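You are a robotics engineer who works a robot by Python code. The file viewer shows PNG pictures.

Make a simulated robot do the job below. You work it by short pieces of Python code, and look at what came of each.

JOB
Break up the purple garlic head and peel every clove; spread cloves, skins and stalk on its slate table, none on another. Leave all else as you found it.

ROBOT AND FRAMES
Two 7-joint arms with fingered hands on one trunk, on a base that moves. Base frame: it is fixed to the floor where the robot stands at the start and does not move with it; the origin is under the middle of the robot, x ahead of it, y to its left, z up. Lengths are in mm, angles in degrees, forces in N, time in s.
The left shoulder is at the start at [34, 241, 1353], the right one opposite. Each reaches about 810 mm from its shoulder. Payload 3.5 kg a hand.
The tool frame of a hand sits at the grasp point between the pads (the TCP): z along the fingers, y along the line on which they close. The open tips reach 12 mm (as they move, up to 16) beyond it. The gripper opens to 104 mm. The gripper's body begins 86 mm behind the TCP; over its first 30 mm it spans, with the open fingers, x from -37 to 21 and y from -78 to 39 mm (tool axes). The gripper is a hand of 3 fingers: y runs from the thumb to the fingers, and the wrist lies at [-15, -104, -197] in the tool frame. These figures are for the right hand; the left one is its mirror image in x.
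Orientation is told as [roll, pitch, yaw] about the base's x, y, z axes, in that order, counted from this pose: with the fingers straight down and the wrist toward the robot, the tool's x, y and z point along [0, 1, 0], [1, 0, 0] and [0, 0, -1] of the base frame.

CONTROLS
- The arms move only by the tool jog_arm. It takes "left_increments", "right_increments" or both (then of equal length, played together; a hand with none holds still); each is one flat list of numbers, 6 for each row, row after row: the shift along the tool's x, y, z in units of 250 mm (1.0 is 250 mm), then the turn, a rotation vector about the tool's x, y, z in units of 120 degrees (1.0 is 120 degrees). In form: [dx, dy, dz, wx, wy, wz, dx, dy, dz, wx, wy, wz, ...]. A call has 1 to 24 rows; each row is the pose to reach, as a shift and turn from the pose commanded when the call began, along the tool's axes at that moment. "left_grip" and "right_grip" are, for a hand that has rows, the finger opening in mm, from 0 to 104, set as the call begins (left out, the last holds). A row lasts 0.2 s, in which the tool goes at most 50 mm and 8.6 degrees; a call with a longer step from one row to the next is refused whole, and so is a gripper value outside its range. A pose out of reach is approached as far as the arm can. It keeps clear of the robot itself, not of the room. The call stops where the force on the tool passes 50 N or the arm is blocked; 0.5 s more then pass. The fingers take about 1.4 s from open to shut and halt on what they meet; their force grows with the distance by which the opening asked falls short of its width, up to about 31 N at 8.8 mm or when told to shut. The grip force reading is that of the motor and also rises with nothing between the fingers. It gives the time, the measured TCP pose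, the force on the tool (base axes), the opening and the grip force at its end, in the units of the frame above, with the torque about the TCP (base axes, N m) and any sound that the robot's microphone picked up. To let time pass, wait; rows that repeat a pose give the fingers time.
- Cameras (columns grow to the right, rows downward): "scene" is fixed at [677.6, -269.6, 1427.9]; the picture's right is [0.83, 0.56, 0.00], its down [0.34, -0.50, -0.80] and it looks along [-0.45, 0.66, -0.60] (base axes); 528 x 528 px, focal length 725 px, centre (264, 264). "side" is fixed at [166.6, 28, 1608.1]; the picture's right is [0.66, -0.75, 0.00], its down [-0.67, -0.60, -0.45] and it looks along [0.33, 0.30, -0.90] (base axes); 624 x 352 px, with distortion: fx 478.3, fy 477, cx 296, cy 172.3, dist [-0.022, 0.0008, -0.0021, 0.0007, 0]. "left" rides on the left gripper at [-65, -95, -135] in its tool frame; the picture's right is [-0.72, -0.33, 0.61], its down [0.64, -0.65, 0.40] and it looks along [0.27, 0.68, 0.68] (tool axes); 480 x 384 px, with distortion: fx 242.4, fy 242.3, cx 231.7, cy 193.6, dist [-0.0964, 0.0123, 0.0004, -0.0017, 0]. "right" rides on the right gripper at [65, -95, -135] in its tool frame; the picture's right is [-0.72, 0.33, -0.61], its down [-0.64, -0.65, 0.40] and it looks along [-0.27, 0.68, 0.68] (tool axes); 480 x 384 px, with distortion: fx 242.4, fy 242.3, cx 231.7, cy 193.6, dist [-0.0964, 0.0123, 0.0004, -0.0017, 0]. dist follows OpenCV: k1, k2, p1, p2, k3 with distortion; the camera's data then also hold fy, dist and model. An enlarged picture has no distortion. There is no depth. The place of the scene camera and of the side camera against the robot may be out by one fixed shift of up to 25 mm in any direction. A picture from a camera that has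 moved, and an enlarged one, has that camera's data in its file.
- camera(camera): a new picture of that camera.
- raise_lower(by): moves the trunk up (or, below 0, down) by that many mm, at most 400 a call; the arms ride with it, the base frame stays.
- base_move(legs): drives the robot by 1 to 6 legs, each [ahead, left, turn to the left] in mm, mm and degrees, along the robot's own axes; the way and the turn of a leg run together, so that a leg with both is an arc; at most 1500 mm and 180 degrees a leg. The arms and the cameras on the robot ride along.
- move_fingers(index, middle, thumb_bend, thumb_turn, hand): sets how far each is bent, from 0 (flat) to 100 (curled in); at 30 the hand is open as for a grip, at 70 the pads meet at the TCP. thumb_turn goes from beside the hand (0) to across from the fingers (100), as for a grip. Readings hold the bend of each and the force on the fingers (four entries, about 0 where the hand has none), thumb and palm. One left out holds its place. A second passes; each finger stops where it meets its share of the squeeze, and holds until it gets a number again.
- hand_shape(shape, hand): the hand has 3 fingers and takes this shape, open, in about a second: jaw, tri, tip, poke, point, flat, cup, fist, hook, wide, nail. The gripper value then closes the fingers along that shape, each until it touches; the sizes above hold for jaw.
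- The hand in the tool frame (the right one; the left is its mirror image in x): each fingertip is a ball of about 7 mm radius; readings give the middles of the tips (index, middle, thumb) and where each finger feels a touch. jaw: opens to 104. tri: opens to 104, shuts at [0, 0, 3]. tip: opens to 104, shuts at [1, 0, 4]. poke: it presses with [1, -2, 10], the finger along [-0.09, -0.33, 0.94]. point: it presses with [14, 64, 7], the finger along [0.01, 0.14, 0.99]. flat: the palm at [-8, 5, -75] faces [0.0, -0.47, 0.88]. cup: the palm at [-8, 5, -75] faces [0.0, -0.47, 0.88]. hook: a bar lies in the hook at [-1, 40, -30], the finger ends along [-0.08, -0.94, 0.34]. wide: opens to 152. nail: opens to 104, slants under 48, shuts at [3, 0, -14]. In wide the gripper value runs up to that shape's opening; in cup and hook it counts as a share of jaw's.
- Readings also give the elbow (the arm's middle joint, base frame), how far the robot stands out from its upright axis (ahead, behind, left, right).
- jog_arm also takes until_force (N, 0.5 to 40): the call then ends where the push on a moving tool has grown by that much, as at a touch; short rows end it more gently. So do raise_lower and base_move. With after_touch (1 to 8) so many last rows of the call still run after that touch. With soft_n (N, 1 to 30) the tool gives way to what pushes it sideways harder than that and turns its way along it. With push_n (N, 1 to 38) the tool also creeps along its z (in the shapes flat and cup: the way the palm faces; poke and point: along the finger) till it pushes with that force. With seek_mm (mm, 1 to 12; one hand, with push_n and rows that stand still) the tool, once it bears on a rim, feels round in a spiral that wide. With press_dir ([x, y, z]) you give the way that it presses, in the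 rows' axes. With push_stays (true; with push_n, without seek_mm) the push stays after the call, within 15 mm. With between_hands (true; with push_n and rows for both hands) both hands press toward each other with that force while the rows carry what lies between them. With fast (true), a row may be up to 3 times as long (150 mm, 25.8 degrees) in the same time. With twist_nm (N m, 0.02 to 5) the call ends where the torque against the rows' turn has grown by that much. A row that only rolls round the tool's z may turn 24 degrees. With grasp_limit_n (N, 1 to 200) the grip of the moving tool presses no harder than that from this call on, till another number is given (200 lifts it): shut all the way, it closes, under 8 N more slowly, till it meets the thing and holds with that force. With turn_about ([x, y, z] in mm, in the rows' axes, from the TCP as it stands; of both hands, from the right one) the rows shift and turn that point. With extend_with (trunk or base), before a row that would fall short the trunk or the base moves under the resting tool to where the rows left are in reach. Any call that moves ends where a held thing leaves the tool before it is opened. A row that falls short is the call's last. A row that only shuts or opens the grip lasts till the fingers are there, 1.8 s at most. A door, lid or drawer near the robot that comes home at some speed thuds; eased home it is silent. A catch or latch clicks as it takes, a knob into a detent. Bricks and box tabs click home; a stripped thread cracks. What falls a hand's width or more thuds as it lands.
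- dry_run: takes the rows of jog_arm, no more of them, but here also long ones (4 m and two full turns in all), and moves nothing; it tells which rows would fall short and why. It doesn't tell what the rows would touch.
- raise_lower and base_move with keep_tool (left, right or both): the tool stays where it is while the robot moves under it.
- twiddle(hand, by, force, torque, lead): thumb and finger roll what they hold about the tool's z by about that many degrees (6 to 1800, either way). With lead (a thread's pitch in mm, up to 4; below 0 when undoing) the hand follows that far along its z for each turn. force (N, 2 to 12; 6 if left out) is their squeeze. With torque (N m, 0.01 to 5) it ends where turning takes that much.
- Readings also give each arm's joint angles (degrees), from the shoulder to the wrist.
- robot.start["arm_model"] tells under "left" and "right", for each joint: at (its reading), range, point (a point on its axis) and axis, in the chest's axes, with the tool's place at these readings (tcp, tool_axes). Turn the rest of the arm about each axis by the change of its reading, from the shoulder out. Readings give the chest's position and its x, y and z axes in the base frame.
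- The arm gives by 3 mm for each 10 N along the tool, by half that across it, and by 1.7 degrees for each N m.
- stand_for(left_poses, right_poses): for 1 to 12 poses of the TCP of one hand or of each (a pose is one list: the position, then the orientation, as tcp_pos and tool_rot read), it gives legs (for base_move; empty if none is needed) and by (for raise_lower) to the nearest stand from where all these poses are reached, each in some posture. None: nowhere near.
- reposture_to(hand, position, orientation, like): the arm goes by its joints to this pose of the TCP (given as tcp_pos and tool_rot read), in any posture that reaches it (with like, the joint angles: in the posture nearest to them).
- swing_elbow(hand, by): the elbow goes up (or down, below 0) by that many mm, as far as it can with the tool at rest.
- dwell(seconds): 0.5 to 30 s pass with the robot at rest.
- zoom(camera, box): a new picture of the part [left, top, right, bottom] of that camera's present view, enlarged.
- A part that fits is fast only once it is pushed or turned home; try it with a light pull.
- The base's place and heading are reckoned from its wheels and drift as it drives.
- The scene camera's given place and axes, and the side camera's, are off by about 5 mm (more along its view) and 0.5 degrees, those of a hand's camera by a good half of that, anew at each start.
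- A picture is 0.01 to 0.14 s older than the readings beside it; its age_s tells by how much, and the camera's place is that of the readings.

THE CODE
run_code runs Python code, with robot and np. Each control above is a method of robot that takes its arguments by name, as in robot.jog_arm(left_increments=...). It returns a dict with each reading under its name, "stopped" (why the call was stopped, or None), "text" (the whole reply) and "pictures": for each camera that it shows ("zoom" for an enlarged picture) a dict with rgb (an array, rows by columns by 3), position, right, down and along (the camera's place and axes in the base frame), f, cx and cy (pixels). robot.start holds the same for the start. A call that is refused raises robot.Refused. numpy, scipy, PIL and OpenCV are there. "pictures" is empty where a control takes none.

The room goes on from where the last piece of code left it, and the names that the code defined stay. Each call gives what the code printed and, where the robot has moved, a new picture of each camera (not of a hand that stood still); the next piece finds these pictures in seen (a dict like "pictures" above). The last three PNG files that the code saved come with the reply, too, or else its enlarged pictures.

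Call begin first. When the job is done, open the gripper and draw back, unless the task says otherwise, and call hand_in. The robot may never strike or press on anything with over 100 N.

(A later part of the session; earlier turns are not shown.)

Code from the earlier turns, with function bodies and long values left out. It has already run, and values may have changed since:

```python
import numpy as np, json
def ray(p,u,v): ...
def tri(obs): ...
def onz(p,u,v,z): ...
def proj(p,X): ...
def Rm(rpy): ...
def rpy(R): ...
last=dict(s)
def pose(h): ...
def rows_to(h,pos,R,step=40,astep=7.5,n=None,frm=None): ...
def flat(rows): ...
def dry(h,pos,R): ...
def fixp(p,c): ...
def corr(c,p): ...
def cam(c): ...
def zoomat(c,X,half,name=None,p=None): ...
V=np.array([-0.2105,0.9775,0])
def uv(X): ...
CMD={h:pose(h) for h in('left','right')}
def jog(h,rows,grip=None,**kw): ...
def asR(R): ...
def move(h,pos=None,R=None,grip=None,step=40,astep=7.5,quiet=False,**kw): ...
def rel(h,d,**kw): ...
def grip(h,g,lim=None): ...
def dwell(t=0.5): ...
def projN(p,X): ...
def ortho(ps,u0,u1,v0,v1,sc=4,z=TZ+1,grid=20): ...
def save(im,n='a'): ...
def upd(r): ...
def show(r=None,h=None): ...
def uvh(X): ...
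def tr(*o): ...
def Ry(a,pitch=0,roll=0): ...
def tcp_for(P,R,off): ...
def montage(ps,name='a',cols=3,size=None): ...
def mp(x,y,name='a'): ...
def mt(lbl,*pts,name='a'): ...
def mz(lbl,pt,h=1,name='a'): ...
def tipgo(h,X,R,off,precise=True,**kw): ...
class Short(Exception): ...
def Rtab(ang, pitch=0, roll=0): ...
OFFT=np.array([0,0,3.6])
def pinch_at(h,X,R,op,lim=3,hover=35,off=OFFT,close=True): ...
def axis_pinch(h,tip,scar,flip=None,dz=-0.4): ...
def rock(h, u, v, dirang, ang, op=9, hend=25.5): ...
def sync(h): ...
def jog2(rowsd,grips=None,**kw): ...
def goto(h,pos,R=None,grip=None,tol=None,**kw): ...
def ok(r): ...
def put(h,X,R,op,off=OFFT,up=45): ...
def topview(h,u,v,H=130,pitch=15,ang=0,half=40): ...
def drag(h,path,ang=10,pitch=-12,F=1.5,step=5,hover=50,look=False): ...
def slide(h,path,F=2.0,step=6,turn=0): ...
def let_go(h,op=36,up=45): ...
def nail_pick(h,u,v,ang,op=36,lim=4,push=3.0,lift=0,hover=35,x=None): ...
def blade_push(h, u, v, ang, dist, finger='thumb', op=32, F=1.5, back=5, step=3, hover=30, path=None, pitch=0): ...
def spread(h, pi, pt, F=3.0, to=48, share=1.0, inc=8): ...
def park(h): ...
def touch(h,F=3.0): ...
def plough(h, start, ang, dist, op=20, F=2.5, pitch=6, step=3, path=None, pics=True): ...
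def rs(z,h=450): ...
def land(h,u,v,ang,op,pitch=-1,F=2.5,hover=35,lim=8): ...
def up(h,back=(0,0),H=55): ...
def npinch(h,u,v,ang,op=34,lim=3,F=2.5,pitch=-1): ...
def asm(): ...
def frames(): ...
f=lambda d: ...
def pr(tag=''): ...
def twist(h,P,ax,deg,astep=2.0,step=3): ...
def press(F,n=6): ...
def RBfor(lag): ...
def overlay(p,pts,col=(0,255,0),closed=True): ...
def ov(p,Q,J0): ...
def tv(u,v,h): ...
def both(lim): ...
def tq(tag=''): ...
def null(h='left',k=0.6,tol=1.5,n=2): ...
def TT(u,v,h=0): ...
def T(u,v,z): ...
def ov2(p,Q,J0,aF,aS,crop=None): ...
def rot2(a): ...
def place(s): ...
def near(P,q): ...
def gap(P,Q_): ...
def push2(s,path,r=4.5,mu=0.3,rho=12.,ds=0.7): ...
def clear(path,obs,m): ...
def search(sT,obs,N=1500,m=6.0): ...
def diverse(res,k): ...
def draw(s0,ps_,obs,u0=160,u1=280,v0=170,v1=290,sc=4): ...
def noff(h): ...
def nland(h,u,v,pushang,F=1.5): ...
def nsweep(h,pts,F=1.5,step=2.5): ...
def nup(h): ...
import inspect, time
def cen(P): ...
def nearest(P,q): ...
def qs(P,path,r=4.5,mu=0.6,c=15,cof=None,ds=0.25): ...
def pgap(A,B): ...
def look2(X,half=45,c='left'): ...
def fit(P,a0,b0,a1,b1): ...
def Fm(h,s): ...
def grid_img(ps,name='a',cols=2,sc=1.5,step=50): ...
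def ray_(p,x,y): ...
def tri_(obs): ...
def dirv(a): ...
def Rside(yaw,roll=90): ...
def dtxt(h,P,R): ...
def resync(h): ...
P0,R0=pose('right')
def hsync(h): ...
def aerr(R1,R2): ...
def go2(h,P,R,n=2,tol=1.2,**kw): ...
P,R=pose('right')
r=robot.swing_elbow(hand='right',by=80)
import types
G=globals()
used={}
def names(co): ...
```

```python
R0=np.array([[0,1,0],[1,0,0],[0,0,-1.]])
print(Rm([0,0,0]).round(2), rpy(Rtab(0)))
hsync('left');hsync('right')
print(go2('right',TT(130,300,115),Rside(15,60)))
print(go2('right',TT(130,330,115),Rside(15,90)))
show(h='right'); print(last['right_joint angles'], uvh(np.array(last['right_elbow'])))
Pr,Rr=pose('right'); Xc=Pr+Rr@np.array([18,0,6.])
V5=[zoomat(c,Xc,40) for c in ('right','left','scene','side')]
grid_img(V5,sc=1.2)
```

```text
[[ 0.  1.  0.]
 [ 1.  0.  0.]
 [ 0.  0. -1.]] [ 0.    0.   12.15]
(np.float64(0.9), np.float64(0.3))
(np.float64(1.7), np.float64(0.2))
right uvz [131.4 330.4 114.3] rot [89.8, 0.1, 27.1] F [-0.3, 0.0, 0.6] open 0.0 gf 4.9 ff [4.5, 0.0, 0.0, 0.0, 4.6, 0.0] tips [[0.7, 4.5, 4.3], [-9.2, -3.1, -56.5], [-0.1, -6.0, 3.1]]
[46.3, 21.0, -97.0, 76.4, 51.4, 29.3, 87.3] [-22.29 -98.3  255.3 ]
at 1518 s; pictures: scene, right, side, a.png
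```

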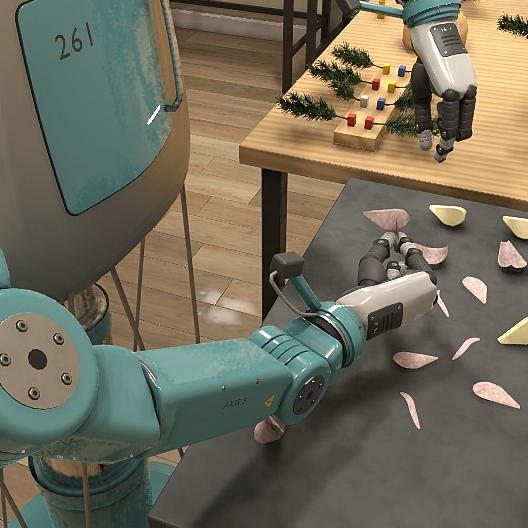

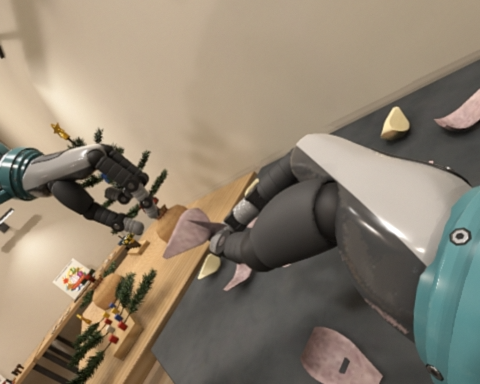

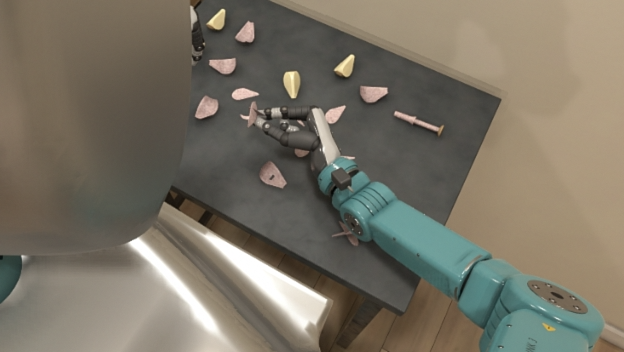

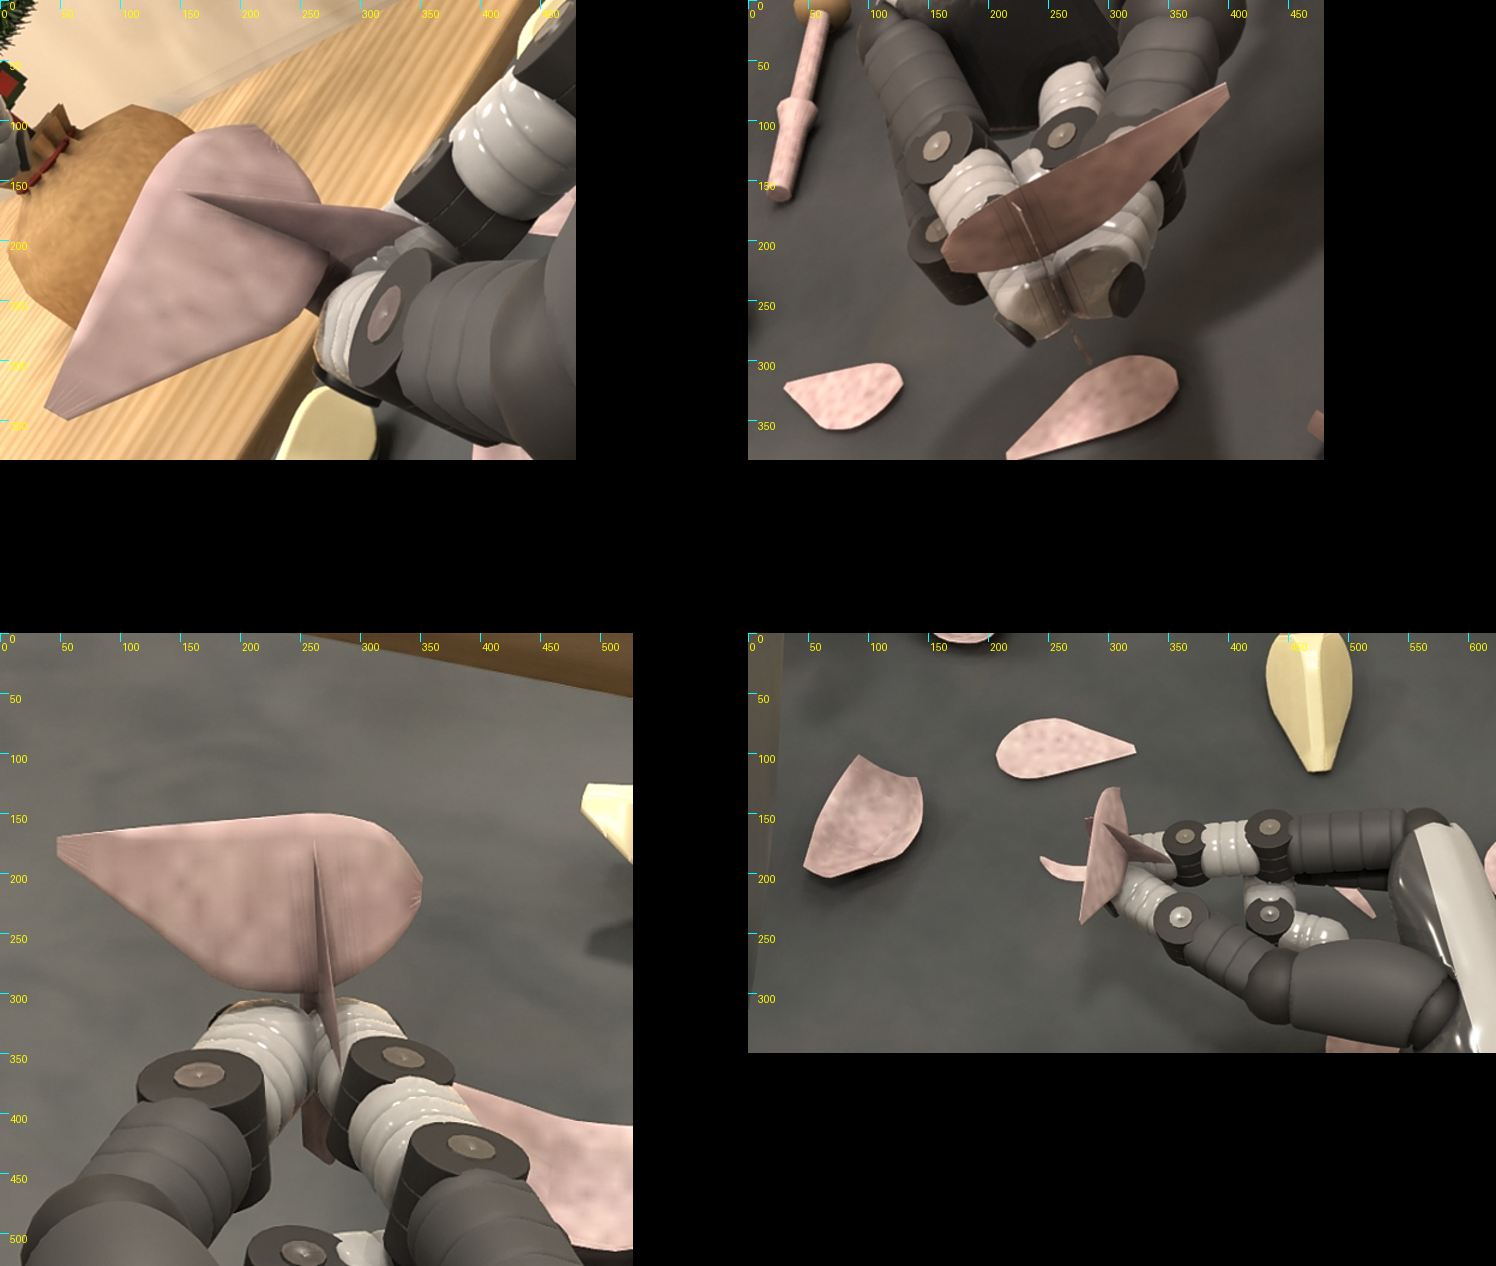

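```python
KK={'Atip':[(0,46.7,344),(1,400,74),(2,47.5,177.5),(3,277.5,241)],
'outer':[(0,155.8,160),(2,261.7,172.5),(3,296,156)],
'inner':[(0,275,211.7),(2,268,299),(3,316.7,187.5)],
'Abase':[(0,223,112),(1,163,217),(2,351,212.5),(3,306,129)]}
KP={}
for k,ob in KK.items():
    X_,e=tri_([(V5[i],x,y) for i,x,y in ob]); KP[k]=X_; print(k,uvh(X_).round(1),(Rr.T@(X_-Pr)).round(1),e)
cc=KP['outer']-KP['inner']; cc/=np.linalg.norm(cc)
aa=KP['Atip']-KP['Abase']; aa-=cc*(aa@cc); aa/=np.linalg.norm(aa)
nA=np.cross(cc,aa); nA*=np.sign(-nA@V)
print('c',Rr.T@cc,'a',Rr.T@aa,'nA',Rr.T@nA)
RL=np.c_[np.cross(nA,-cc),nA,-cc]; print(rpy(RL))
XL=KP['outer']-cc*5+aa*10
print(uvh(XL), dtxt('left',tcp_for(XL,RL,OFFT),RL))
```

```text
Atip [ 94.1 327.9 145.3] [ 31.  -36.7   7. ] [0.4, 0.6, 0.2, 0.3]
outer [126.4 340.4 145.9] [31.6 -2.3 10.8] [0.6, 0.8, 0.3]
inner [130.3 335.6 126. ] [11.7  0.2  5.2] [0.5, 0.6, 0.8]
Abase [140.9 344.9 140. ] [25.8 12.8 11.5] [0.4, 0.6, 0.2, 0.7]
c [ 0.96 -0.12  0.27] a [-0.08 -0.99 -0.14] nA [ 0.28  0.11 -0.95]
[  4.81 -16.6  -56.01]
[118.2  335.3  140.28] every row is in reach
at 1518 s; pictures: scene, side
```

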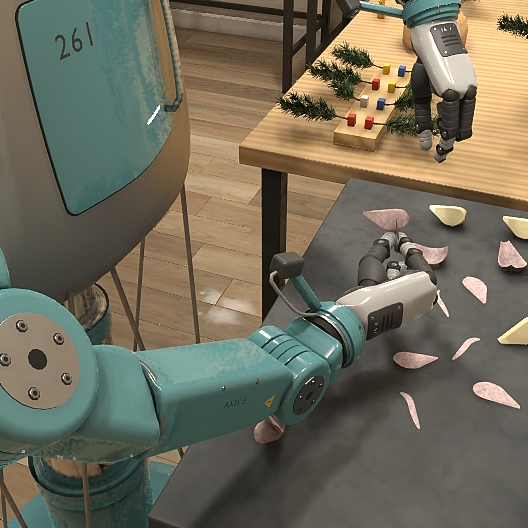

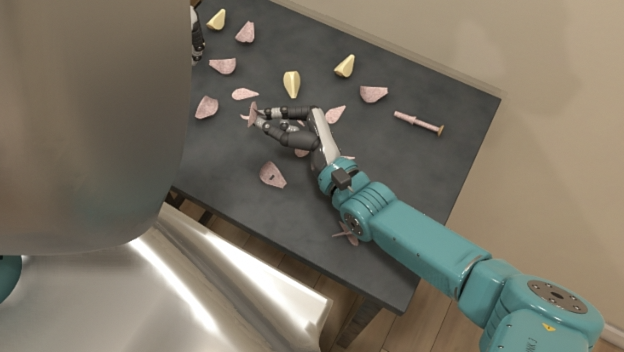

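```python
grip('left',14)
print(go2('left',tcp_for(XL+cc*70+V*30,RL,OFFT),RL))
print(go2('left',tcp_for(XL+cc*20,RL,OFFT),RL))
show(h='left')
grid_img([zoomat(c,XL+cc*5,35) for c in ('right','left','scene','side')],sc=1.1)
```

```text
(np.float64(1.9), np.float64(0.3))
(np.float64(2.2), np.float64(0.3))
left uvz [115.3 342.  161.6] rot [4.8, -16.6, -55.7] F [-0.4, 0.1, 0.1] open 11.1 gf 0.1 ff [0.0, 0.0, 0.1, 0.0, 0.1, 0.0] tips [[-0.1, 15.6, 4.8], [8.3, -3.8, -47.1], [-0.3, -14.0, 2.2]]
at 1522 s; pictures: scene, left, side, a.png
```

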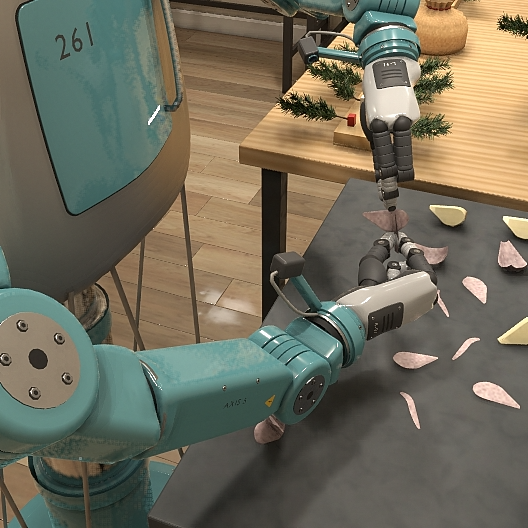

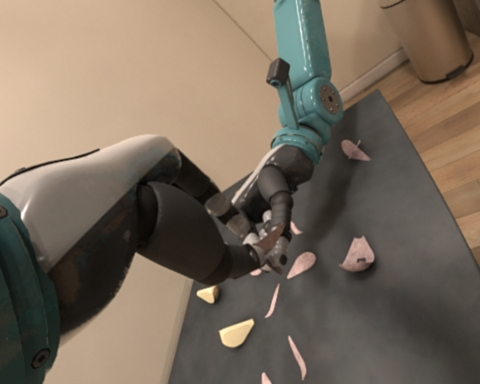

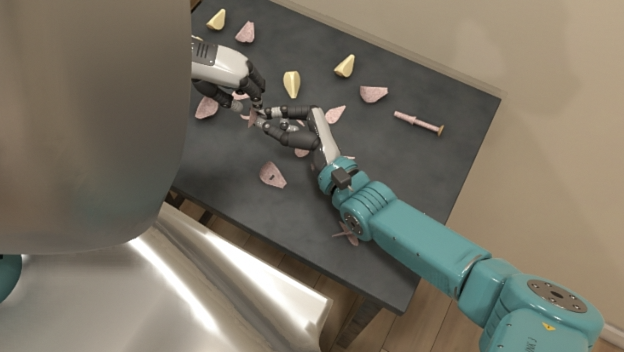

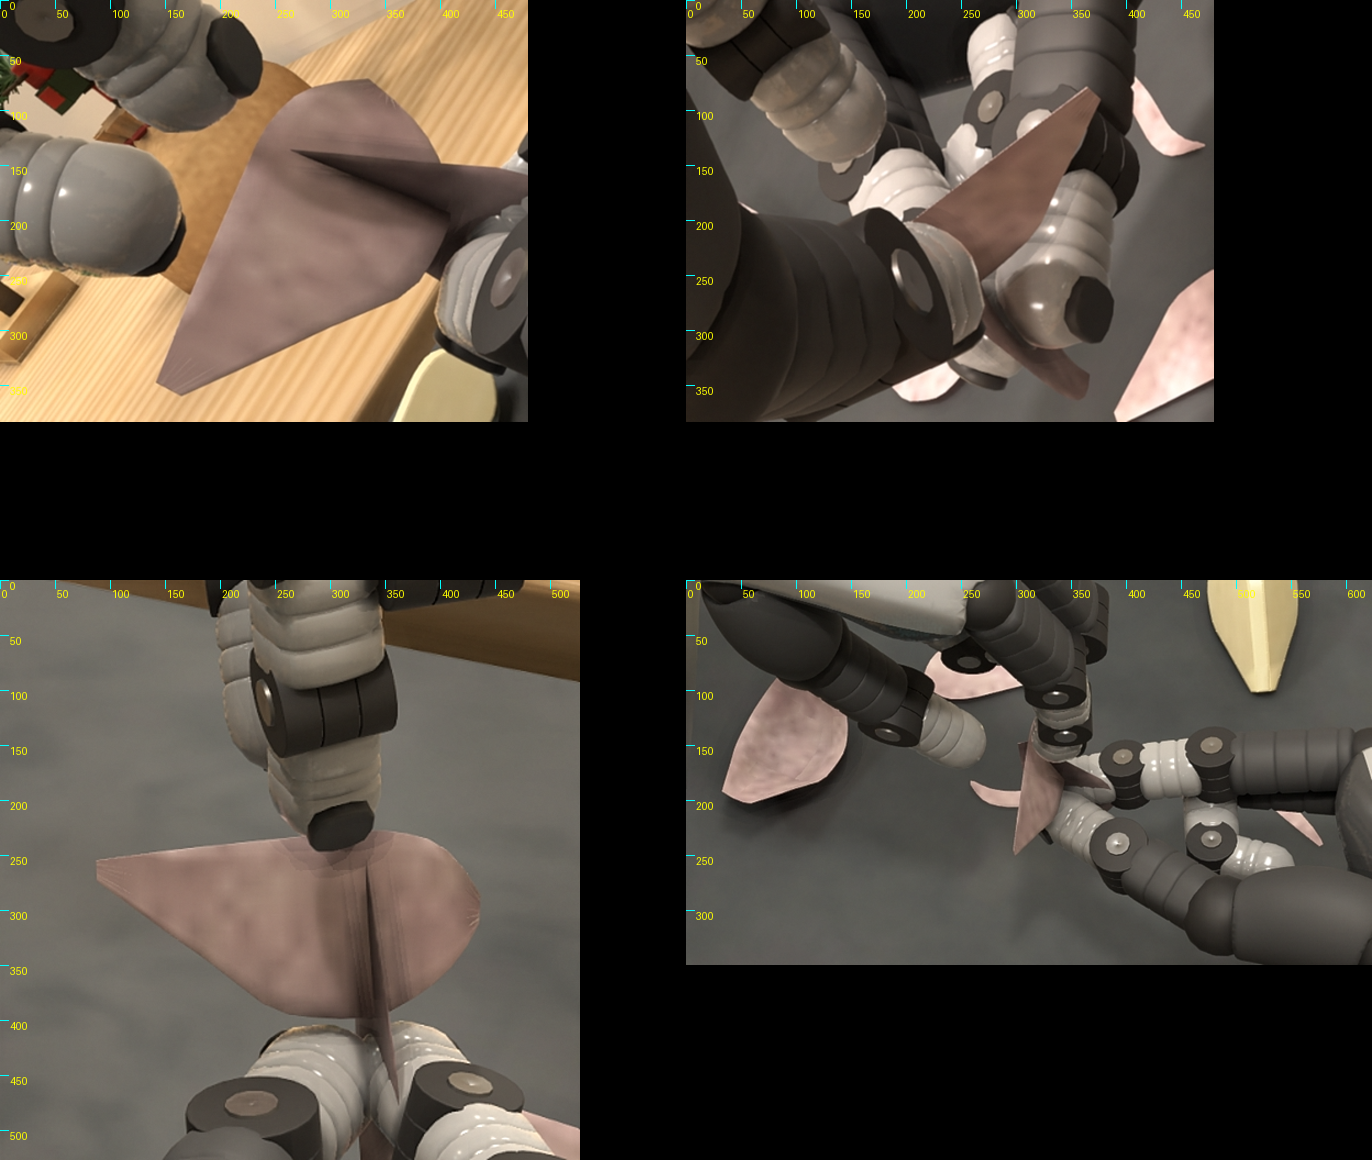

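```python
Pl,Rl=pose('left')
Pn=Pl+aa*3+nA*1.0
move('left',Pn,Rl)
move('left',Pn-cc*19,Rl,step=3,until_force=2.0)
show(h='left'); show(h='right')
grid_img([zoomat(c,XL,35) for c in ('right','left','scene','side')],sc=1.1)
```

```text
left uvz [117.3 335.6 147.4] rot [4.8, -16.6, -55.8] F [0.8, 0.4, -0.8] open 11.1 gf 0.0 ff [0.1, 0.0, 0.0, 0.1, 0.0, 0.1] tips [[-0.1, 15.6, 4.8], [8.3, -3.8, -47.1], [-0.3, -14.0, 2.2]]
right uvz [131.3 330.4 114.2] rot [89.8, 0.1, 27.0] F [0.1, -0.2, -0.1] open 0.0 gf 4.7 ff [5.1, 0.1, 0.1, 0.0, 5.1, 0.0] tips [[1.8, 4.0, 3.7], [-9.2, -3.1, -56.5], [0.6, -6.9, 3.8]]
at 1525 s; pictures: scene, left, side, a.png
```

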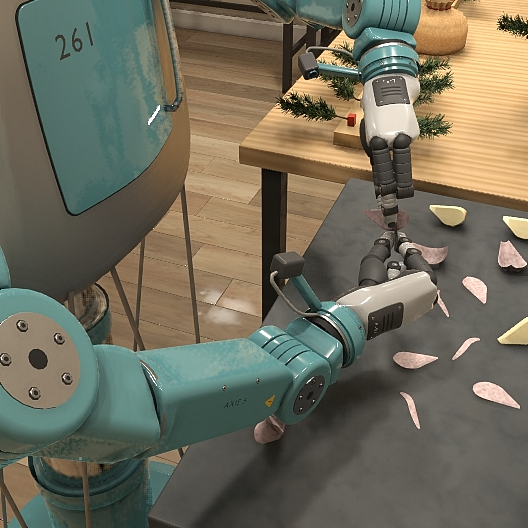

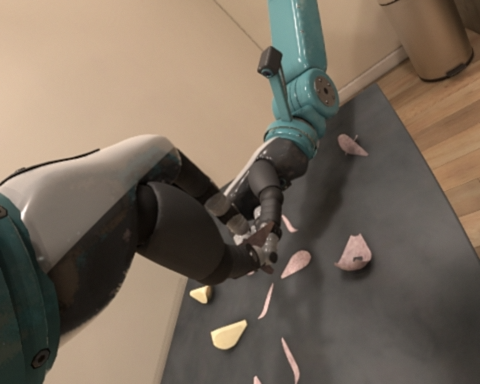

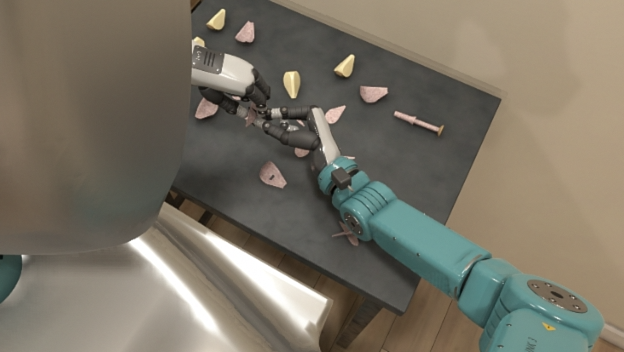

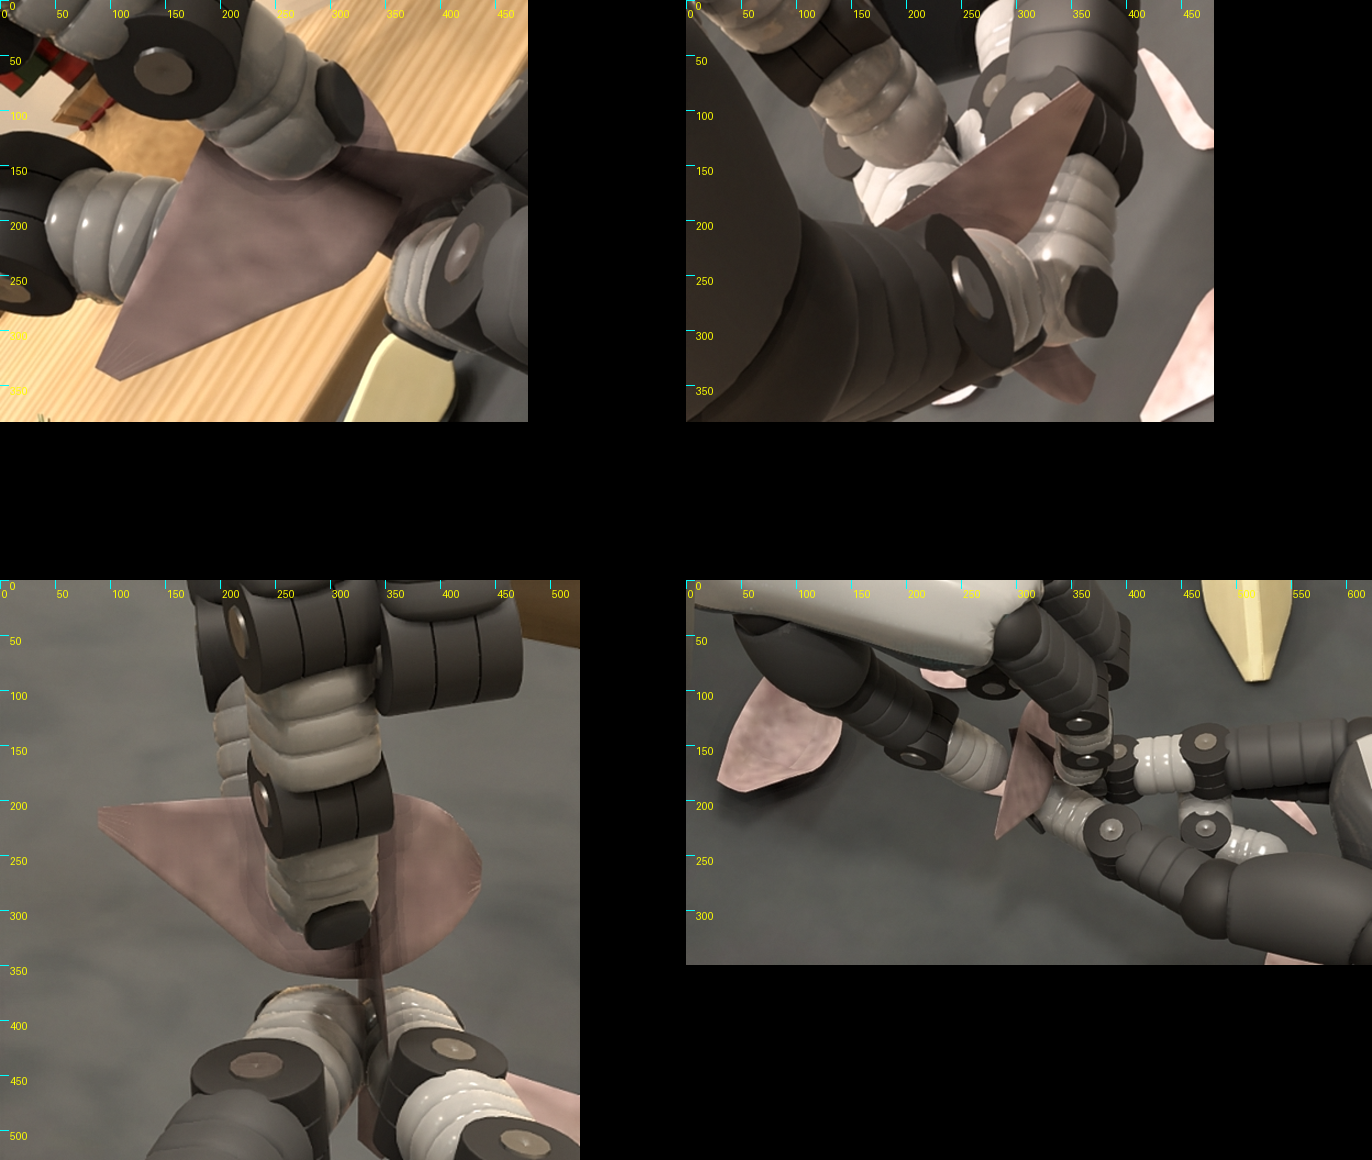

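```python
hsync('left'); Pl,Rl=pose('left')
r=move('left',Pl+aa*2.5-cc*3.5,Rl,step=2); print(r['text'].split('\n')[0:2], r['stopped'])
show(h='left')
grip('left',0,5)
show(h='left'); show(h='right'); print(last.get('left_touch'),last.get('right_touch'))
grid_img([zoomat(c,XL,35) for c in ('right','left','scene','side')],sc=1.1)
```

```text
['t: 1525.3', 'left_tcp_pos: [423.4, 328.6, 1003.7]'] None
left uvz [116.4 336.6 143.7] rot [4.8, -16.6, -55.8] F [-0.7, -0.2, 0.0] open 11.1 gf 0.0 ff [0.0, 0.1, 0.0, 0.0, 0.0, 0.0] tips [[-0.1, 15.6, 4.8], [8.3, -3.8, -47.1], [-0.3, -14.0, 2.2]]
left uvz [116.4 336.5 143.6] rot [5.0, -16.6, -55.8] F [-0.1, 0.0, -0.6] open 0.3 gf 4.6 ff [4.9, 0.0, 0.0, 0.0, 4.4, 0.0] tips [[-1.3, 4.2, 3.3], [9.3, -4.1, -48.9], [0.5, -6.4, 3.2]]
right uvz [131.2 330.6 114.3] rot [89.8, 0.1, 27.0] F [-0.7, 0.1, 0.4] open 0.0 gf 4.6 ff [5.6, 0.0, 0.0, 0.1, 5.7, 0.1] tips [[2.3, 2.5, 3.7], [-9.2, -3.1, -56.5], [0.0, -7.9, 3.0]]
[[-0.7, 0.2, 4.6], None, [-0.9, -1.1, 2.7]] [[1.0, -0.7, 3.7], None, [1.0, -1.8, 2.5]]
at 1526 s; pictures: scene, left, side, a.png
```

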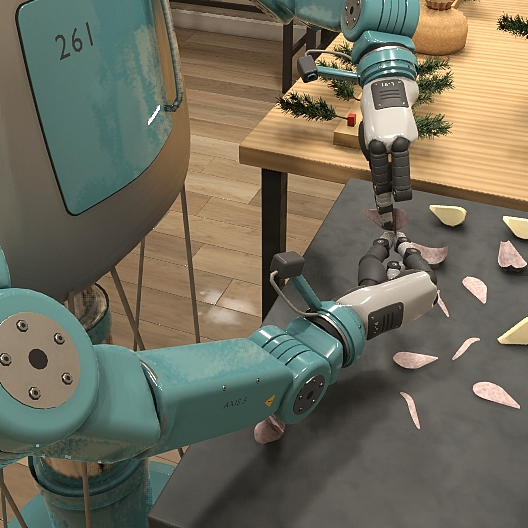

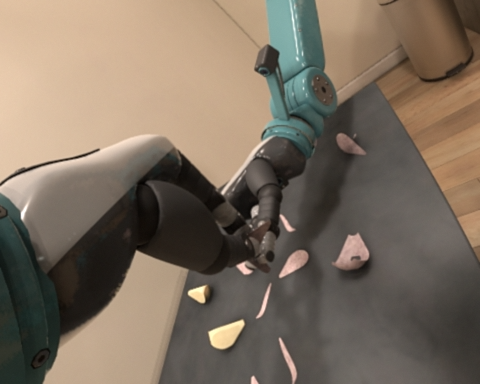

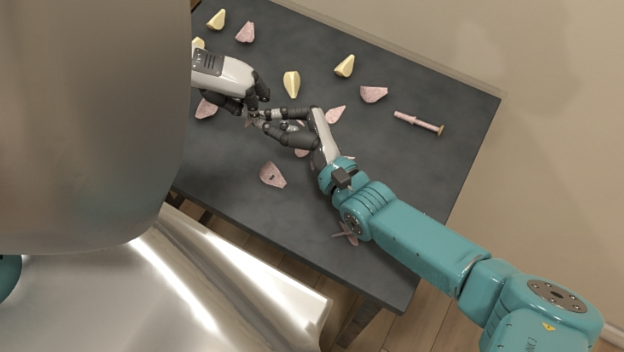

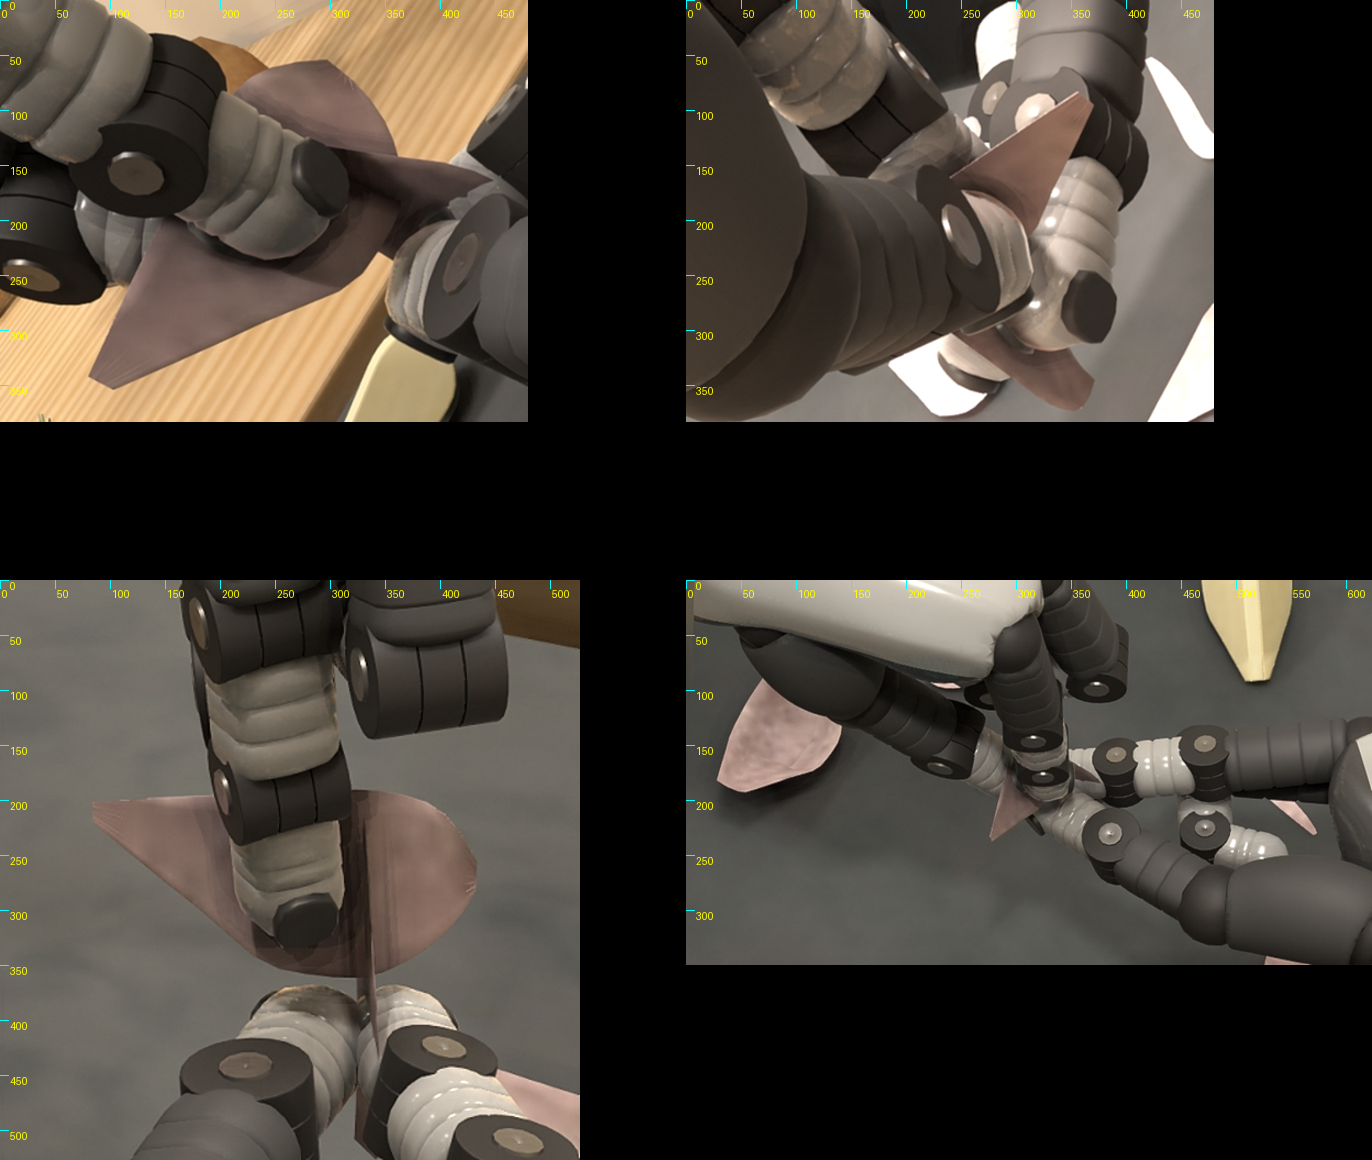

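```python
for lim in (12,22):
    grip('right',0,lim); grip('left',0,lim)
    show(h='left'); show(h='right')
hsync('left');hsync('right')
Pl,Rl=pose('left'); Pr,Rr=pose('right')
dpull=(Pl+Rl@OFFT)-(Pr+Rr@OFFT); dpull/=np.linalg.norm(dpull)
def meanF(s=1.0):
    r=robot.dwell(seconds=s); upd(r); return np.array(r['left_mean force']),np.array(r['right_mean force'])
base_ims=[zoomat('scene',XL-cc*8,25)]
for i in range(8):
    move('left',CMD['left'][0]+dpull*1.0,CMD['left'][1])
    Fl,Fr=meanF(0.5); print(i,(Fl@dpull).round(1),Fl.round(1),Fr.round(1),last['left_fingertips'][0],last['right_fingertips'][0])
    if -Fl@dpull>9: break
base_ims.append(zoomat('scene',XL-cc*8,25))
grid_img(base_ims,sc=1.4)
```

```text
left uvz [116.7 336.6 143.4] rot [4.8, -16.6, -55.8] F [1.4, -0.9, 0.1] open 0.3 gf 11.3 ff [11.1, 0.1, 0.1, 0.1, 10.7, 0.1] tips [[-4.2, 3.9, 3.8], [7.8, -2.9, -58.1], [-0.3, -6.1, 3.3]]
right uvz [131.3 330.5 114.4] rot [89.9, 0.1, 27.0] F [-0.1, 0.0, 0.9] open 0.0 gf 11.5 ff [13.7, 0.1, 0.0, 0.1, 13.4, 0.1] tips [[1.1, 1.8, 3.7], [-8.8, -2.2, -58.1], [0.2, -6.7, 3.6]]
left uvz [116.  335.6 142.5] rot [4.9, -16.7, -55.9] F [0.6, -0.8, -0.2] open 0.3 gf 21.9 ff [21.2, 0.0, 0.1, 0.0, 20.8, 0.0] tips [[-2.1, 2.4, 3.9], [7.1, -1.6, -58.9], [0.8, -5.2, 2.6]]
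right uvz [131.5 330.8 114.4] rot [89.9, 0.1, 26.9] F [0.7, 1.2, 2.0] open 0.0 gf 21.8 ff [22.2, 0.0, 0.0, 0.0, 21.3, 0.0] tips [[1.9, 3.1, 3.2], [-8.9, -1.9, -59.2], [-0.1, -5.1, 3.0]]
0 0.6 [ 0.1 -1.1  0.6] [-0.5  0.8  1.6] [-2.1, 2.4, 3.9] [1.9, 3.1, 3.2]
1 -0.3 [ 0.4 -0.8 -0.2] [-0.4  0.8  2. ] [-2.1, 2.4, 3.9] [1.9, 3.1, 3.2]
2 -0.8 [ 0.7 -0.6 -0.6] [-0.8  0.8  2.6] [-1.3, 3.3, 4.0] [1.9, 3.1, 3.2]
3 -1.5 [ 1.2 -0.  -1.1] [-1.5  0.4  3.1] [-1.3, 3.3, 4.0] [1.9, 3.1, 3.2]
4 -3.2 [ 2.6  0.1 -2.3] [-2.8  0.2  3.8] [-1.3, 3.3, 4.0] [1.9, 3.1, 3.2]
5 -4.6 [ 3.8  1.2 -3.1] [-3.4 -0.8  5. ] [-1.3, 3.3, 4.0] [1.9, 3.1, 3.2]
6 -6.5 [ 4.   0.7 -5.2] [-3.5 -0.3  5.7] [-1.3, 3.3, 4.0] [1.9, 1.7, 3.9]
7 -7.7 [ 4.4  0.8 -6.3] [-4.1 -1.2  6.9] [-1.3, 3.3, 4.0] [1.9, 1.7, 3.9]
at 1536 s; pictures: scene, left, side, a.png
```

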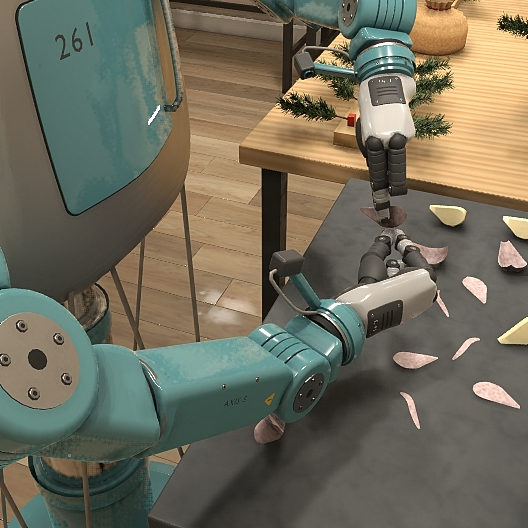

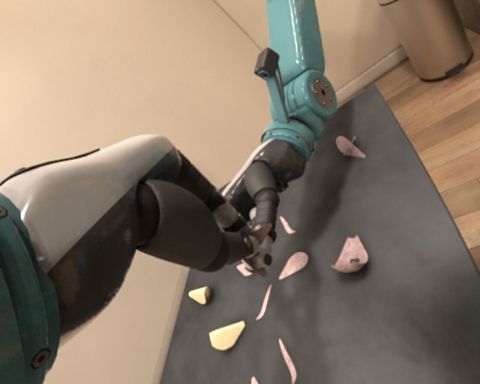

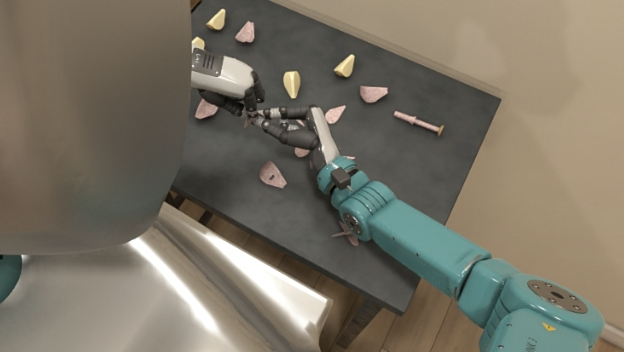

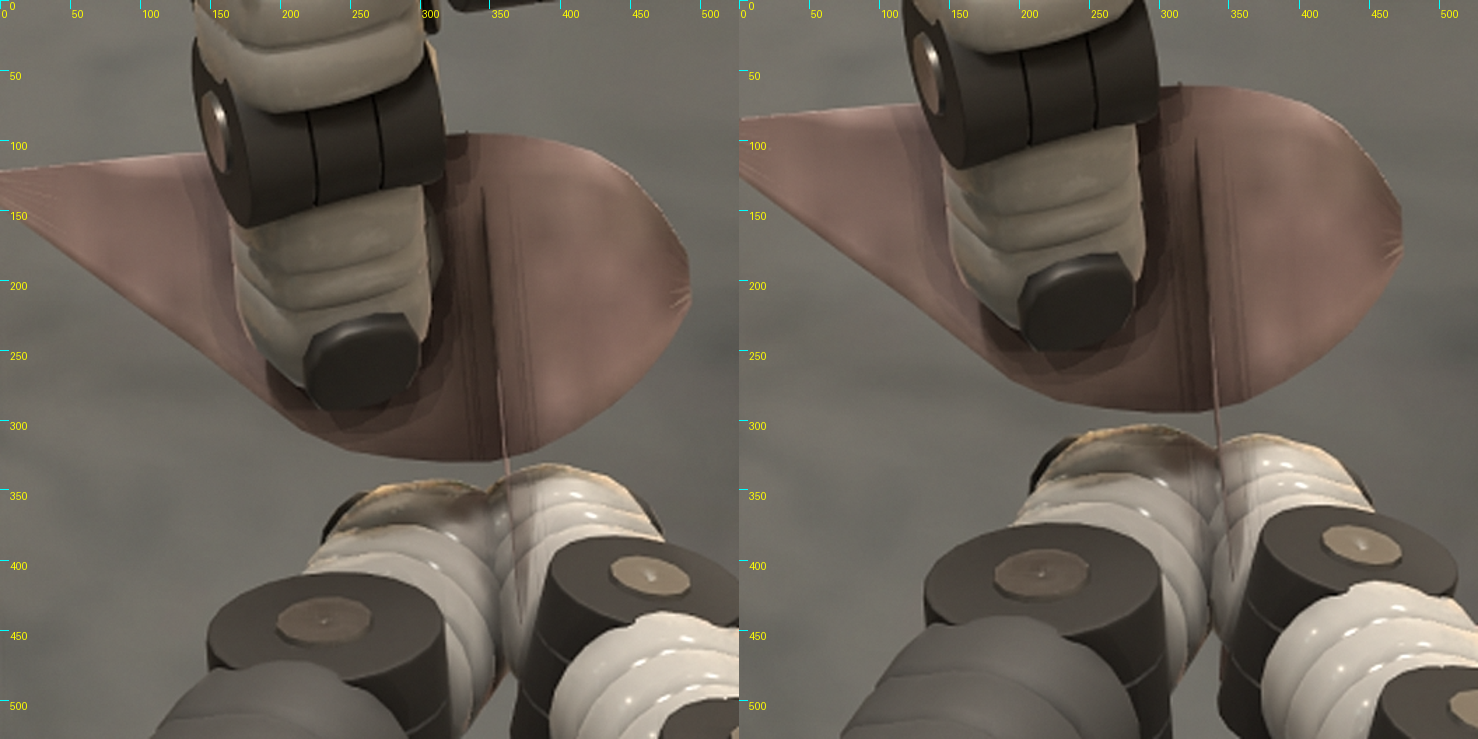

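```python
for i in range(6):
    move('left',CMD['left'][0]+dpull*1.0,CMD['left'][1])
    Fl,Fr=meanF(0.5); print(i,(Fl@dpull).round(1))
    if -Fl@dpull>11.5: break
im0=zoomat('scene',XL-cc*6,25)
for s in (2,4,8,16,30):
    Fl,Fr=meanF(s); print(last['t'],(Fl@dpull).round(2),(Fr@dpull).round(2),last['left_tcp_pos'],last['right_tcp_pos'],last['left_finger forces'],last['right_finger forces'])
im1=zoomat('scene',XL-cc*6,25)
grid_img([im0,im1],sc=1.4)
```

```text
0 -9.0
1 -10.1
2 -10.7
3 -11.6
1542.4 -11.95 11.78 [419.7, 325.4, 1009.1] [437.5, 326.8, 978.5] [19.6, 0.1, 0.1, 0.1, 20.9, 0.0] [19.9, 0.0, 0.0, 0.0, 23.6, 0.0]
1546.4 -12.05 12.06 [419.8, 325.5, 1009.2] [437.3, 326.8, 978.5] [19.5, 0.0, 0.0, 0.0, 20.8, 0.0] [19.6, 0.0, 0.0, 0.0, 23.9, 0.0]
1554.4 -11.98 11.86 [419.8, 325.4, 1009.2] [437.3, 326.8, 978.4] [19.6, 0.0, 0.1, 0.0, 20.8, 0.0] [19.7, 0.0, 0.1, 0.1, 23.8, 0.0]
1570.4 -11.87 11.93 [419.9, 325.4, 1009.2] [437.3, 326.8, 978.4] [19.7, 0.0, 0.0, 0.0, 20.8, 0.0] [19.6, 0.0, 0.0, 0.1, 23.8, 0.0]
1600.4 -11.42 11.35 [419.8, 325.4, 1009.6] [437.4, 326.6, 978.0] [19.9, 0.0, 0.0, 0.0, 20.8, 0.0] [20.3, 0.0, 0.1, 0.0, 24.3, 0.0]
at 1600 s; pictures: scene, side, a.png
```

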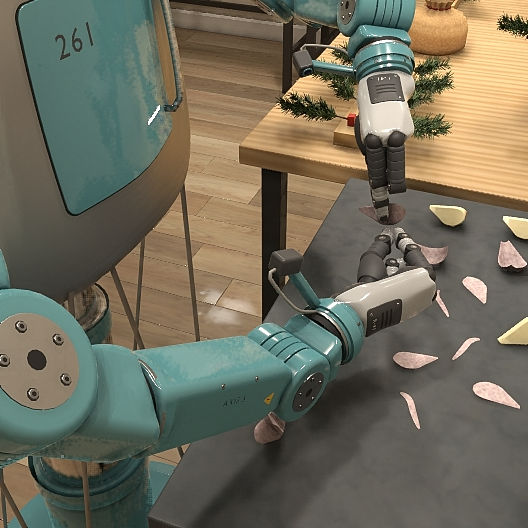

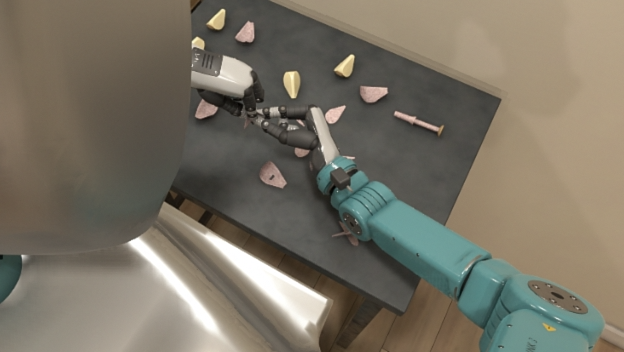

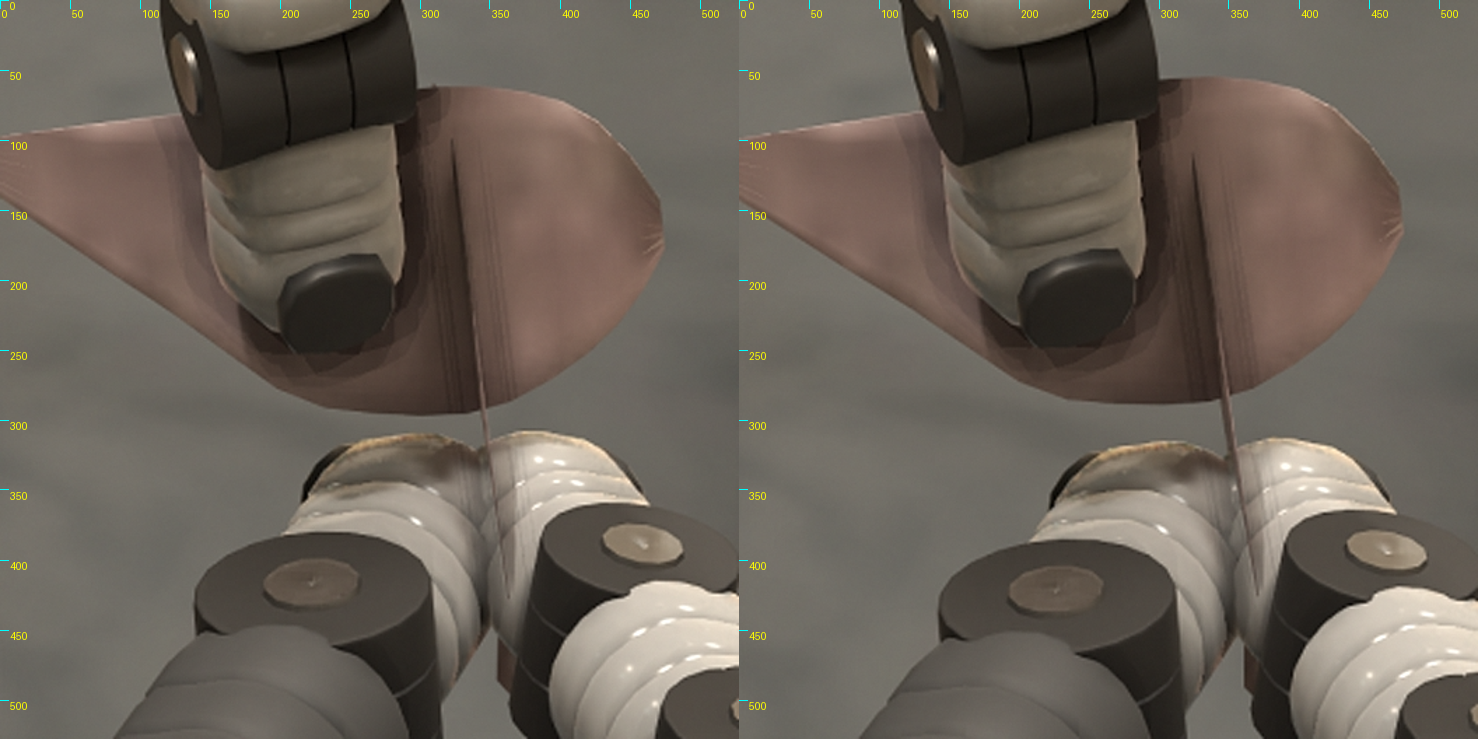

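```python
def hold_pull(Ft,secs,chunk=15,log=True):
    t_end=last['t']+secs
    while last['t']<t_end:
        Fl,Fr=meanF(0.5); Fp=-(Fl@dpull)
        if Fp<0.4*Ft and log!='start': print('force gone',Fp); return False
        dd=float(np.clip((Ft-Fp)*0.9,-2,2))
        if abs(dd)>0.4:
            r=move('left',CMD['left'][0]+dpull*dd,CMD['left'][1])
            if r['stopped']: print(r['stopped']); return False
        if abs(Ft-Fp)>2: continue
        Fl,Fr=meanF(chunk)
        gapv=np.array(last['left_tcp_pos'])-np.array(last['right_tcp_pos'])
        print(last['t'],(Fl@dpull).round(1),Fl.round(1),'sep',(gapv@dpull).round(1),last['left_finger forces'][::4],last['right_finger forces'][::4])
    return True
tw=time.time()
hold_pull(15,120)
print(time.time()-tw)
im2=zoomat('scene',XL-cc*6,25)
grid_img([im1,im2,zoomat('right',XL-cc*6,30),zoomat('left',XL-cc*6,30)],sc=1.2)
```

```text
1617.8 -13.9 [  8.3   1.5 -11.3] sep 37.0 [17.4, 18.5] [20.1, 25.1]
1633.9 -15.0 [  8.9   1.7 -12.2] sep 37.0 [18.7, 19.7] [20.1, 25.4]
1649.4 -14.8 [  8.7   1.6 -12. ] sep 37.1 [18.8, 19.8] [20.2, 25.6]
1664.9 -14.8 [  8.7   1.5 -12. ] sep 37.0 [18.8, 19.9] [20.2, 25.6]
1680.4 -14.7 [  8.7   1.6 -11.9] sep 37.0 [18.9, 19.8] [20.1, 25.5]
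1696.0 -14.7 [  8.6   1.5 -12. ] sep 37.1 [18.8, 19.7] [20.3, 25.6]
1711.5 -14.7 [  8.6   1.5 -11.9] sep 37.0 [19.0, 19.9] [20.3, 25.7]
1727.0 -14.7 [  8.7   1.6 -11.9] sep 37.1 [18.9, 19.8] [20.3, 25.7]
98.8851854801178
at 1727 s; pictures: scene, side, a.png
```

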